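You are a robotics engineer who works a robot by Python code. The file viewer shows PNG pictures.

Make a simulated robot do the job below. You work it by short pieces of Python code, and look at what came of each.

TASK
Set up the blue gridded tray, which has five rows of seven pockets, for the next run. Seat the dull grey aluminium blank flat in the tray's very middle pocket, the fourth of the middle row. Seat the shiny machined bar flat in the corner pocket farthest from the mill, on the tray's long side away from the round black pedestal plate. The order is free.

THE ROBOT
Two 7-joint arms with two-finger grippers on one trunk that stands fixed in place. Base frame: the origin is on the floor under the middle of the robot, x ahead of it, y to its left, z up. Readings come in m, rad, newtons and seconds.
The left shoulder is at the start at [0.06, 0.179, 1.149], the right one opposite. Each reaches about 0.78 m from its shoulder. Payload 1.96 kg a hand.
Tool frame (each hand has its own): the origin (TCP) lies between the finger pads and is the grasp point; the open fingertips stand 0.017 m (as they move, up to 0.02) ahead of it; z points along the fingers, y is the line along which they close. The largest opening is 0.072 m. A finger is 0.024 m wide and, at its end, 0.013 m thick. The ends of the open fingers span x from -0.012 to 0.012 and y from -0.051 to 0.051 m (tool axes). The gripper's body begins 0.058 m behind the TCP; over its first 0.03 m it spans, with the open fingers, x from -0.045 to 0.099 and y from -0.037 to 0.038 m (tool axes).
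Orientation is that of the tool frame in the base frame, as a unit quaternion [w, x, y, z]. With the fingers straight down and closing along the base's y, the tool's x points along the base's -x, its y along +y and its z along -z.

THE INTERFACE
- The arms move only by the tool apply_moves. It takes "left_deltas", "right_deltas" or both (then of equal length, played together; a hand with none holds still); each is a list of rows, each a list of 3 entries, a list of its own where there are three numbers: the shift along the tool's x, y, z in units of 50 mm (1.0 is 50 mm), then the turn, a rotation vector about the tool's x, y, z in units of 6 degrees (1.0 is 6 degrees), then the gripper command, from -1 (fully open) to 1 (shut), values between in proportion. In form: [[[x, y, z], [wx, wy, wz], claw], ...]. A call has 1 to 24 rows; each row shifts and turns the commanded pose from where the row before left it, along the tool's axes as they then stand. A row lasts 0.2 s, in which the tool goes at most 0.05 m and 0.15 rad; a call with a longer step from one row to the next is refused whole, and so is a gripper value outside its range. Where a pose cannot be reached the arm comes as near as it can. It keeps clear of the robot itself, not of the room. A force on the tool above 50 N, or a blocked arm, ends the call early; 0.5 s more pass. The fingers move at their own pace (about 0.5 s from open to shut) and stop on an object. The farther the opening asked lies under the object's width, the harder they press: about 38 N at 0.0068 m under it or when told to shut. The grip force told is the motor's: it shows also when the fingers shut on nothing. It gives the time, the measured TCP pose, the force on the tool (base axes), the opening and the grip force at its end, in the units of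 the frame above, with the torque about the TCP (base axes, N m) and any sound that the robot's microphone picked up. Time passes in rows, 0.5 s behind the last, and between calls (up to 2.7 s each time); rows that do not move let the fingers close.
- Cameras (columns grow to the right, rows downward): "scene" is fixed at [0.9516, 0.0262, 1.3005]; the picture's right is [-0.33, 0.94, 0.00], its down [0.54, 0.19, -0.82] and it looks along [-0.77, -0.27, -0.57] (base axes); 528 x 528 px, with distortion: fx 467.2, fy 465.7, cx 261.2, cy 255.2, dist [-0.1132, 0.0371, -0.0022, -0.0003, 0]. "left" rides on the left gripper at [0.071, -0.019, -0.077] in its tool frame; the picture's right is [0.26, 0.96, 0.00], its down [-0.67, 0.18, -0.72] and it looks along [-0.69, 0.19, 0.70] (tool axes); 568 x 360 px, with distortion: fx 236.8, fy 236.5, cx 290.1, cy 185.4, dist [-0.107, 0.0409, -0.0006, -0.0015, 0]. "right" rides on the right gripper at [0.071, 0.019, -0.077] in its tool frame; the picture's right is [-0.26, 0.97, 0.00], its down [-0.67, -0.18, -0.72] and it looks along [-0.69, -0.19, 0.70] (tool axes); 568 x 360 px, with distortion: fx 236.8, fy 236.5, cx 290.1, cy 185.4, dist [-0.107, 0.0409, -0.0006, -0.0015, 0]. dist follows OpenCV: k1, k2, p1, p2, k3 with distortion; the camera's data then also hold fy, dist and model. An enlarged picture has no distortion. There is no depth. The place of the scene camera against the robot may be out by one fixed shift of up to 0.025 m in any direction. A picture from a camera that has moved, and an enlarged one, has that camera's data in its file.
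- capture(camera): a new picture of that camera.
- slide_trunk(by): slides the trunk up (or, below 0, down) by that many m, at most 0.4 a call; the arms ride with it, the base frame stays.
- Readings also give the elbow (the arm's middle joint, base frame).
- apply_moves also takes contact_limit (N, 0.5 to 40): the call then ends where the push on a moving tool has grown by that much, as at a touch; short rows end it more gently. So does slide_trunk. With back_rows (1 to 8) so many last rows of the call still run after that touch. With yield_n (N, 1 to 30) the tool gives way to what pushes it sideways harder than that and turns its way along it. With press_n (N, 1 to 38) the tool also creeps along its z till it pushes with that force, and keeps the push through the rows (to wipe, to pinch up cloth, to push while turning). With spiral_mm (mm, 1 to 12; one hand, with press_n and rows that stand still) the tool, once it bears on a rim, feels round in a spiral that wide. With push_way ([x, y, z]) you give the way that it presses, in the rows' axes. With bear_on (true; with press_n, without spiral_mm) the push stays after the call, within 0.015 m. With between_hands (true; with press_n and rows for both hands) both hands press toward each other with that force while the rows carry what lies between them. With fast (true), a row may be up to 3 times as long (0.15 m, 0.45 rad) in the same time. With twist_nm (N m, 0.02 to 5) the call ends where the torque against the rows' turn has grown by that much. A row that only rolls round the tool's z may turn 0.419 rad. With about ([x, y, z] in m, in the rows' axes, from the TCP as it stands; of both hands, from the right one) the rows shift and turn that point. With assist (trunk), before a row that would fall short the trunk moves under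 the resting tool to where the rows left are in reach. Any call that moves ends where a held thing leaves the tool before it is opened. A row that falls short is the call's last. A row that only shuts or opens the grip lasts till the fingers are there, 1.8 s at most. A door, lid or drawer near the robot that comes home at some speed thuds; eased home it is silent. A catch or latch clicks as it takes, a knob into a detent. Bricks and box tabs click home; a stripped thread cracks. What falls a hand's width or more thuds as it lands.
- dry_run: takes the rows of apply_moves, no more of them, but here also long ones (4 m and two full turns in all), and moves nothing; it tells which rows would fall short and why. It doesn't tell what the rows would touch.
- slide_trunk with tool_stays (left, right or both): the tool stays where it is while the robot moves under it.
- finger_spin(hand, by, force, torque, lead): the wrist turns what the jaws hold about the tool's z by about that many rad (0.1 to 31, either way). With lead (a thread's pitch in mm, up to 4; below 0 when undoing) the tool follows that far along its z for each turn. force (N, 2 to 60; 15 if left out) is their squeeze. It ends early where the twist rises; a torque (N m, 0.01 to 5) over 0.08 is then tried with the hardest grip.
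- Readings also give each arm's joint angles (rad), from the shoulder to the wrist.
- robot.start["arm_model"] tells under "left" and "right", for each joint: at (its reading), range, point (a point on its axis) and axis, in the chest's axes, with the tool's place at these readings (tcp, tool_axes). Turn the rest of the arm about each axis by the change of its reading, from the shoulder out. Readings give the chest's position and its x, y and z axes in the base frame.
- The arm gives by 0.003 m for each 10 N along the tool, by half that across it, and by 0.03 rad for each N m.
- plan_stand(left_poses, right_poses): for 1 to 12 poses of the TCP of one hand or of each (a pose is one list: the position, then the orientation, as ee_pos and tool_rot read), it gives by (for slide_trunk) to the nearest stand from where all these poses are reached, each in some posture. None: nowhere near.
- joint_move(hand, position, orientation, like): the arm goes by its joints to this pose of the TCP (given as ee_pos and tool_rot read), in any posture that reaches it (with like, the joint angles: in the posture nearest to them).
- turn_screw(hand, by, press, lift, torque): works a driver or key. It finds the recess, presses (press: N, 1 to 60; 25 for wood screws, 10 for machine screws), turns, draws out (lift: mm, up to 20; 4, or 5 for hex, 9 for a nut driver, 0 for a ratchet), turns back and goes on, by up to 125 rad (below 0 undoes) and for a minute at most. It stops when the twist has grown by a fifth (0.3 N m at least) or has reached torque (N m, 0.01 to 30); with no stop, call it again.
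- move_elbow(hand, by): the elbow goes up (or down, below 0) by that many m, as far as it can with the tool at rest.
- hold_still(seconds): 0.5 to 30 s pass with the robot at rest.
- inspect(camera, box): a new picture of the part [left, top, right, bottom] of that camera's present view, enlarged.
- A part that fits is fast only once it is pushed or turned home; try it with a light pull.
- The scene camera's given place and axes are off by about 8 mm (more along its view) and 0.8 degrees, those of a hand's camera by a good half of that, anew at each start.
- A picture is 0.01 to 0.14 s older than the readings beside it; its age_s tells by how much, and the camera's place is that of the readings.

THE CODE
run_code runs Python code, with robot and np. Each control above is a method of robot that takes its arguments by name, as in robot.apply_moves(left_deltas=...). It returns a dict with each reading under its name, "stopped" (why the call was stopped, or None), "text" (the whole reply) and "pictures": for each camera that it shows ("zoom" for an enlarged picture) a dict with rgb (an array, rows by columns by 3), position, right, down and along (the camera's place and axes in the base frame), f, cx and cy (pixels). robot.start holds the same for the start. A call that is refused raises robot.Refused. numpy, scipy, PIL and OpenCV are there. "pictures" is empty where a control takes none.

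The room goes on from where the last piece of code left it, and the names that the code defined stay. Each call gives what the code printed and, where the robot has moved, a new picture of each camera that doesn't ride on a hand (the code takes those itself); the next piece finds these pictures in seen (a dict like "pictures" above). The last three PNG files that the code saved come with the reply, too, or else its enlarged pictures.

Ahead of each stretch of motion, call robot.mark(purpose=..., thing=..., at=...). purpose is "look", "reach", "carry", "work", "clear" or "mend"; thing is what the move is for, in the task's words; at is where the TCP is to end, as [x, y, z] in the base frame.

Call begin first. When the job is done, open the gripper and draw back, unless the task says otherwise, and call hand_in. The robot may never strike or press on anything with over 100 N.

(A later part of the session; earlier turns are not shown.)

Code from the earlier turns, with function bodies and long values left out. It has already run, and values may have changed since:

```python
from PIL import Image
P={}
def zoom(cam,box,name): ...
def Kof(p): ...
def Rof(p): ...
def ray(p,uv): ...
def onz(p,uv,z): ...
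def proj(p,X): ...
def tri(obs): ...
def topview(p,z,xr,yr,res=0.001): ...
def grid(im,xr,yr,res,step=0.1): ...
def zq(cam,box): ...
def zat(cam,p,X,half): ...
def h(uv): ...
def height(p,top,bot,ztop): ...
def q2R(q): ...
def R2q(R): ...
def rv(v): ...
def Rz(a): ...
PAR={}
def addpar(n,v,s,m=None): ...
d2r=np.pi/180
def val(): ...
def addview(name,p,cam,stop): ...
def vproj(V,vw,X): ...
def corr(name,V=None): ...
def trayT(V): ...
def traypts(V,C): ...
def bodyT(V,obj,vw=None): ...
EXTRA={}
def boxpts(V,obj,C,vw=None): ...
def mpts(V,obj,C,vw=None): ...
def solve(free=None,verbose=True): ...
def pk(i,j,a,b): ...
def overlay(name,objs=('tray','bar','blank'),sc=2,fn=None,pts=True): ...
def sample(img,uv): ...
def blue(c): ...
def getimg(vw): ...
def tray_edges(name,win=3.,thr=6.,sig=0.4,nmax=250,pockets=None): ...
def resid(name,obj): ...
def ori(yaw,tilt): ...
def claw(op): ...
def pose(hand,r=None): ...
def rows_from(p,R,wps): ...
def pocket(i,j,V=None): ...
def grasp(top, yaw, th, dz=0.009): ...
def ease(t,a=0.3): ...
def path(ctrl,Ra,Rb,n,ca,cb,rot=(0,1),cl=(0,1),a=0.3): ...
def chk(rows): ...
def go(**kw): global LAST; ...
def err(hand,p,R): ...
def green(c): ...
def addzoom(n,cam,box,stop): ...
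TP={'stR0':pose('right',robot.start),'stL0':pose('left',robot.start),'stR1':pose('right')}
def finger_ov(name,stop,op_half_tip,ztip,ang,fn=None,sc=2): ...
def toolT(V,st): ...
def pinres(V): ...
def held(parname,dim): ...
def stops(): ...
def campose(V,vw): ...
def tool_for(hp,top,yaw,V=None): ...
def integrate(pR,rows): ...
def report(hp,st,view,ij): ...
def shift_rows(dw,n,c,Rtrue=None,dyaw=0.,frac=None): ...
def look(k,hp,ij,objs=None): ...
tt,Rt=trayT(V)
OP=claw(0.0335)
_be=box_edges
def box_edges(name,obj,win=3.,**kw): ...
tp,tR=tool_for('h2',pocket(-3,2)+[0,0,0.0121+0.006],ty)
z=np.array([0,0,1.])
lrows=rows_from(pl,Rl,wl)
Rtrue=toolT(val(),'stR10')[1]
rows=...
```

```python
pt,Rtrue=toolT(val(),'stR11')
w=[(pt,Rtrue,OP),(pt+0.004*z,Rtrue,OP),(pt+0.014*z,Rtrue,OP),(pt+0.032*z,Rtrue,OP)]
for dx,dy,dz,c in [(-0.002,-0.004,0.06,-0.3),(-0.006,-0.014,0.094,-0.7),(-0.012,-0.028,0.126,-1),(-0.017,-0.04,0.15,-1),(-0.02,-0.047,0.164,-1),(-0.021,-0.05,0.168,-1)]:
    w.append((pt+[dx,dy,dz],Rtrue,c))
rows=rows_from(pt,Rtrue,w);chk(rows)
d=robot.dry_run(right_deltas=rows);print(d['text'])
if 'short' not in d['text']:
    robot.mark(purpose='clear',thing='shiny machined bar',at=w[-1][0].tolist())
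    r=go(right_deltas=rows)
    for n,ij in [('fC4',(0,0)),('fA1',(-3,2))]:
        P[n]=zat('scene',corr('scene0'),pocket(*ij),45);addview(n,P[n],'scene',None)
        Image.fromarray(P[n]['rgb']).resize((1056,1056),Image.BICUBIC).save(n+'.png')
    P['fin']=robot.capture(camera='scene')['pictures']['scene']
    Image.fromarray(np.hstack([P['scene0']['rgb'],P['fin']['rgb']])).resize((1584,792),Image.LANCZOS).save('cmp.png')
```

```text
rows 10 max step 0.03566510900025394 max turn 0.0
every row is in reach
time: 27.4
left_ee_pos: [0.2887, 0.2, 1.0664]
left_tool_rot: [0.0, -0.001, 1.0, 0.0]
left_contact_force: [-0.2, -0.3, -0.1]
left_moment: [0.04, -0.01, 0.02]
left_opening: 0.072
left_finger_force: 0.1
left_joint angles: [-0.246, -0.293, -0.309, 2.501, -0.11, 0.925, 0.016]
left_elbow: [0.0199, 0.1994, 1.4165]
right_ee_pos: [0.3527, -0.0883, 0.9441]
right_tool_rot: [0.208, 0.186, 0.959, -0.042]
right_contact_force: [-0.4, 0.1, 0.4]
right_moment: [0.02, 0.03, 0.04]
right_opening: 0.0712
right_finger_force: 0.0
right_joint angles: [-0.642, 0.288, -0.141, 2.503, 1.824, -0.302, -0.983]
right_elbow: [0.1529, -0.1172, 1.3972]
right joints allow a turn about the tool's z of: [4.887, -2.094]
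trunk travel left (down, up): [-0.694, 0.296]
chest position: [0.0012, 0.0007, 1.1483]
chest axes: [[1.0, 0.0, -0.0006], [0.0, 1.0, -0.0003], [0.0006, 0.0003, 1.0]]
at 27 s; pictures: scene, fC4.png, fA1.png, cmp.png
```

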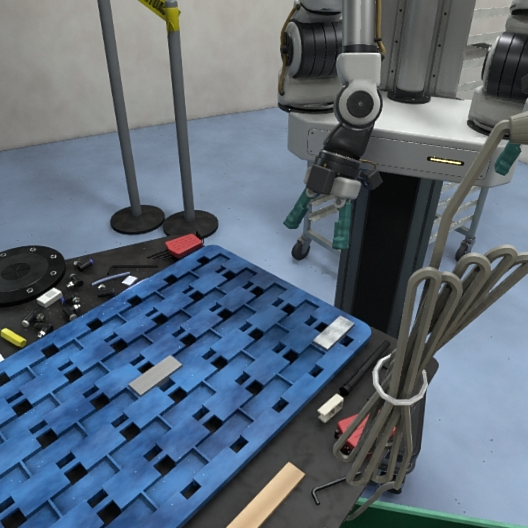

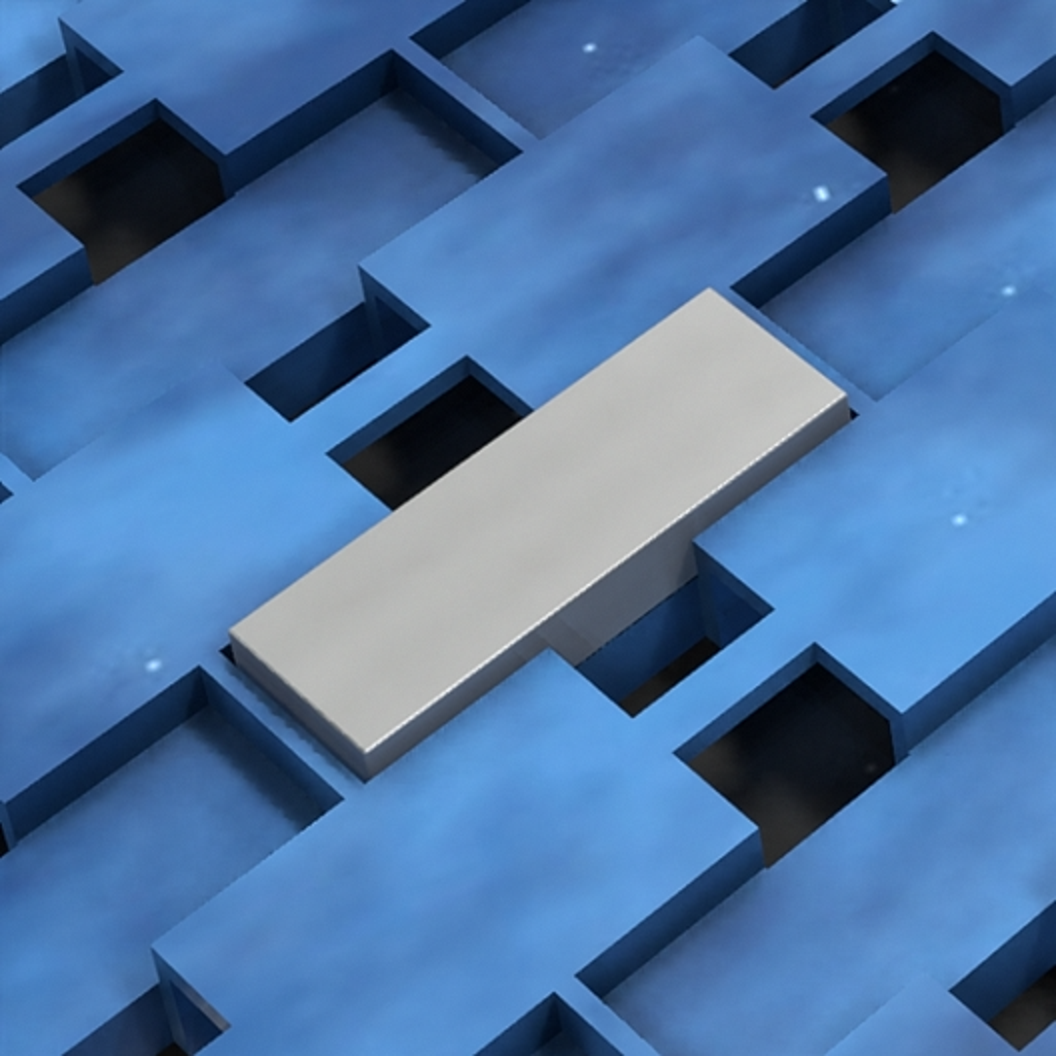

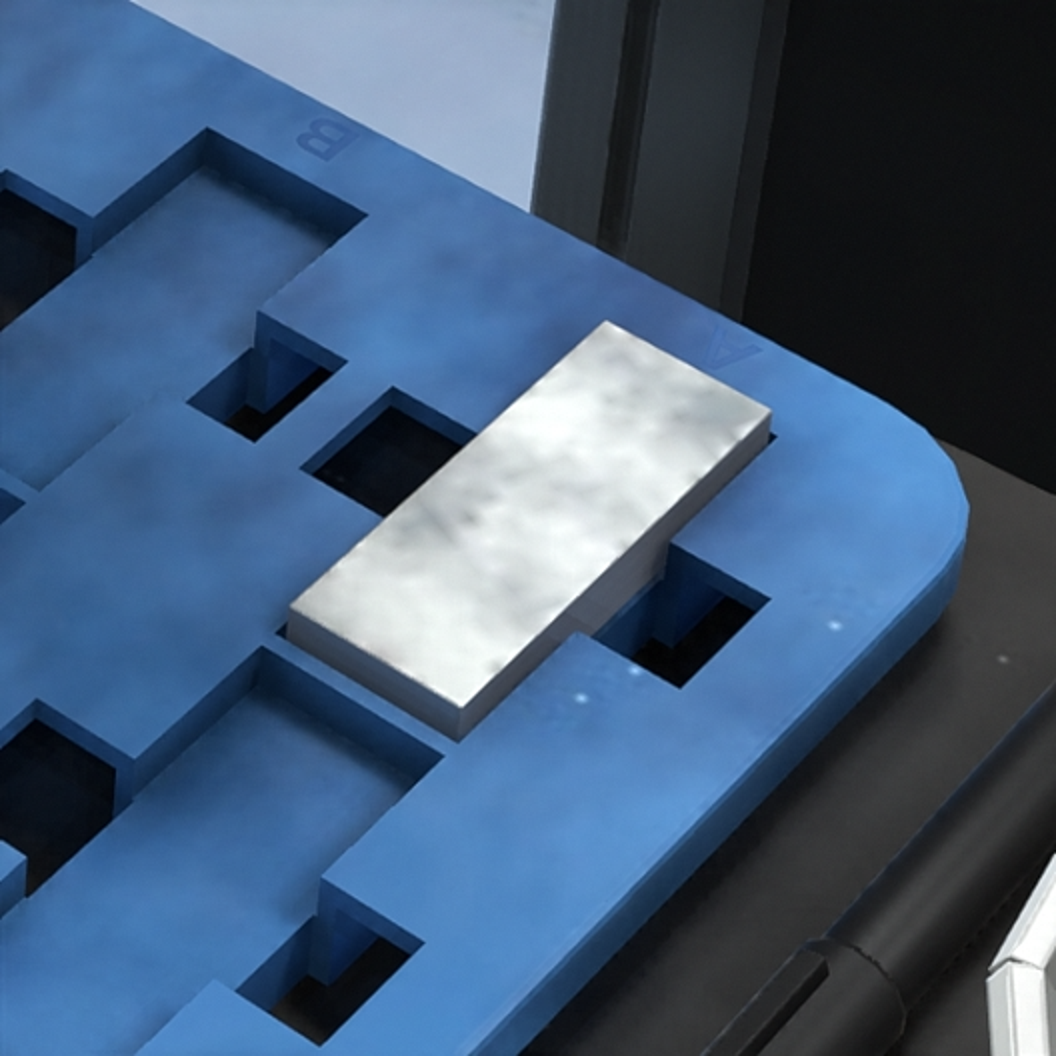

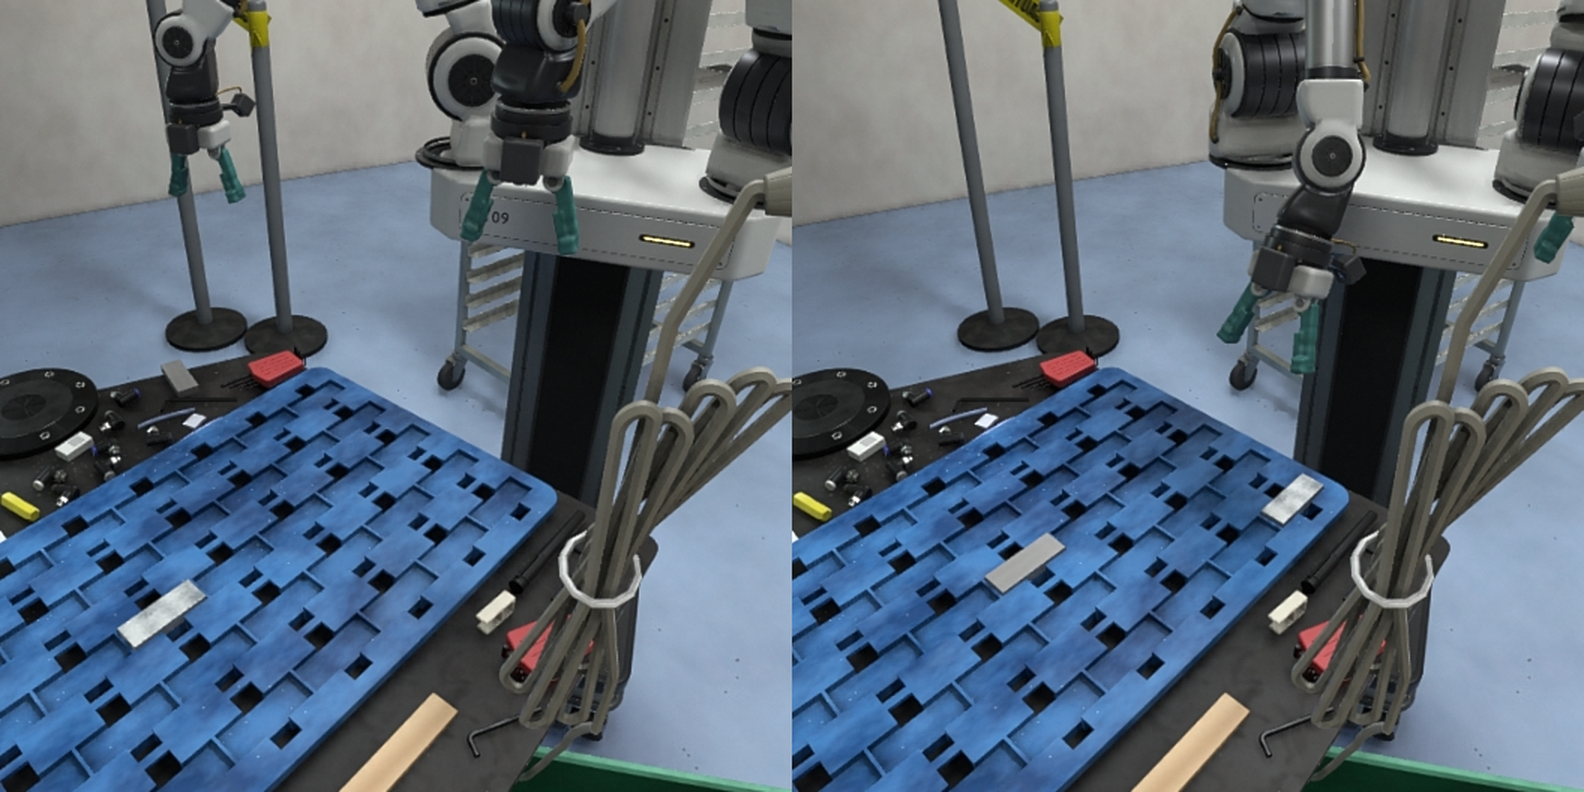

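```python
TP['stR12']=pose('right')
P['right12']=robot.capture(camera='right')['pictures']['right'];addview('right12',P['right12'],'right','stR12');PAR['stR12'][2]=np.array([.004]*3+[.4*d2r]*3)
PAR['stR12'][0]=PAR['stR11'][0].copy()
for n,ij in [('gC4',(0,0)),('gA1',(-3,2))]:
    P[n]=zat('right',corr('right12'),pocket(*ij),65);addview(n,P[n],'right','stR12')
for win in (7,4,2):
    for n in ['gC4','gA1']: tray_edges(n,win=win,thr=3,sig=max(.4,win/6))
    solve(free=['stR12'],verbose=False)
def seated(par,ij,dim):
    def f(V,vw):
        c=V[par];Rt=trayT(V)[1];return pocket(*ij,V)+Rt@c[:3],Rt@rv(c[3:]),V[dim]
    return f
for par,ij,dim,vs in [('e1',(0,0),'blankdim',['fC4','gC4']),('e2',(-3,2),'bardim',['fA1','gA1'])]:
    addpar(par,[0,0,0.0043,0,0,0],np.array([.003]*3+[.05]*3));EXTRA[par]=seated(par,ij,dim)
    for win in (4,2.5):
        for n in vs: _be(n,par,win=win,bottom=False)
        solve(free=[par],verbose=False)
    c=PAR[par][0];print(par,'du,dv,top over tray mm',np.round(c[:3]*1000,2),'roll,pitch,yaw deg',np.round(c[3:]/d2r,2),[resid(n,par) for n in vs])
Image.fromarray(P['right12']['rgb'][::-1,::-1]).resize((1136,720),Image.LANCZOS).save('r12.png')
```

```text
e1 du,dv,top over tray mm [-0.1   0.55  4.46] roll,pitch,yaw deg [ 0.08 -0.33  0.41] [(56, 0.06, 0.17), (56, -0.09, 0.14)]
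e2 du,dv,top over tray mm [-0.97 -0.27  4.53] roll,pitch,yaw deg [0.36 0.   0.05] [(56, 0.02, 0.17), (6, -0.02, 0.09)]
at 27 s; pictures: r12.png
```

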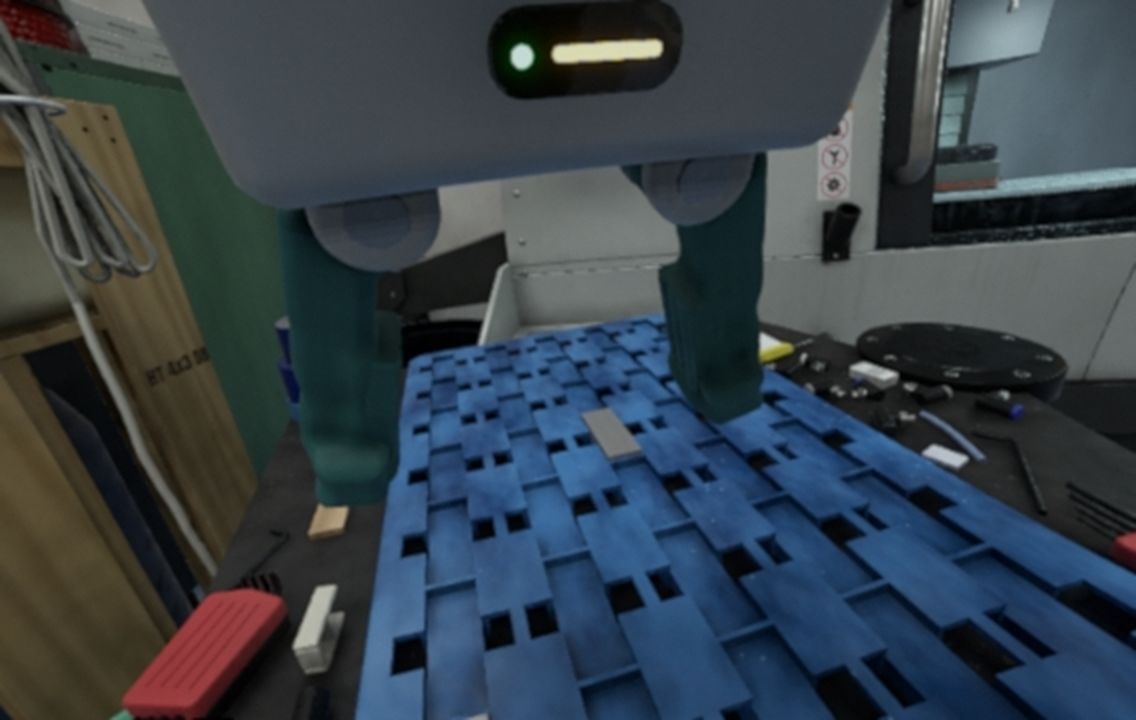

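Request:
hand_in()

```text
Handed in.
```

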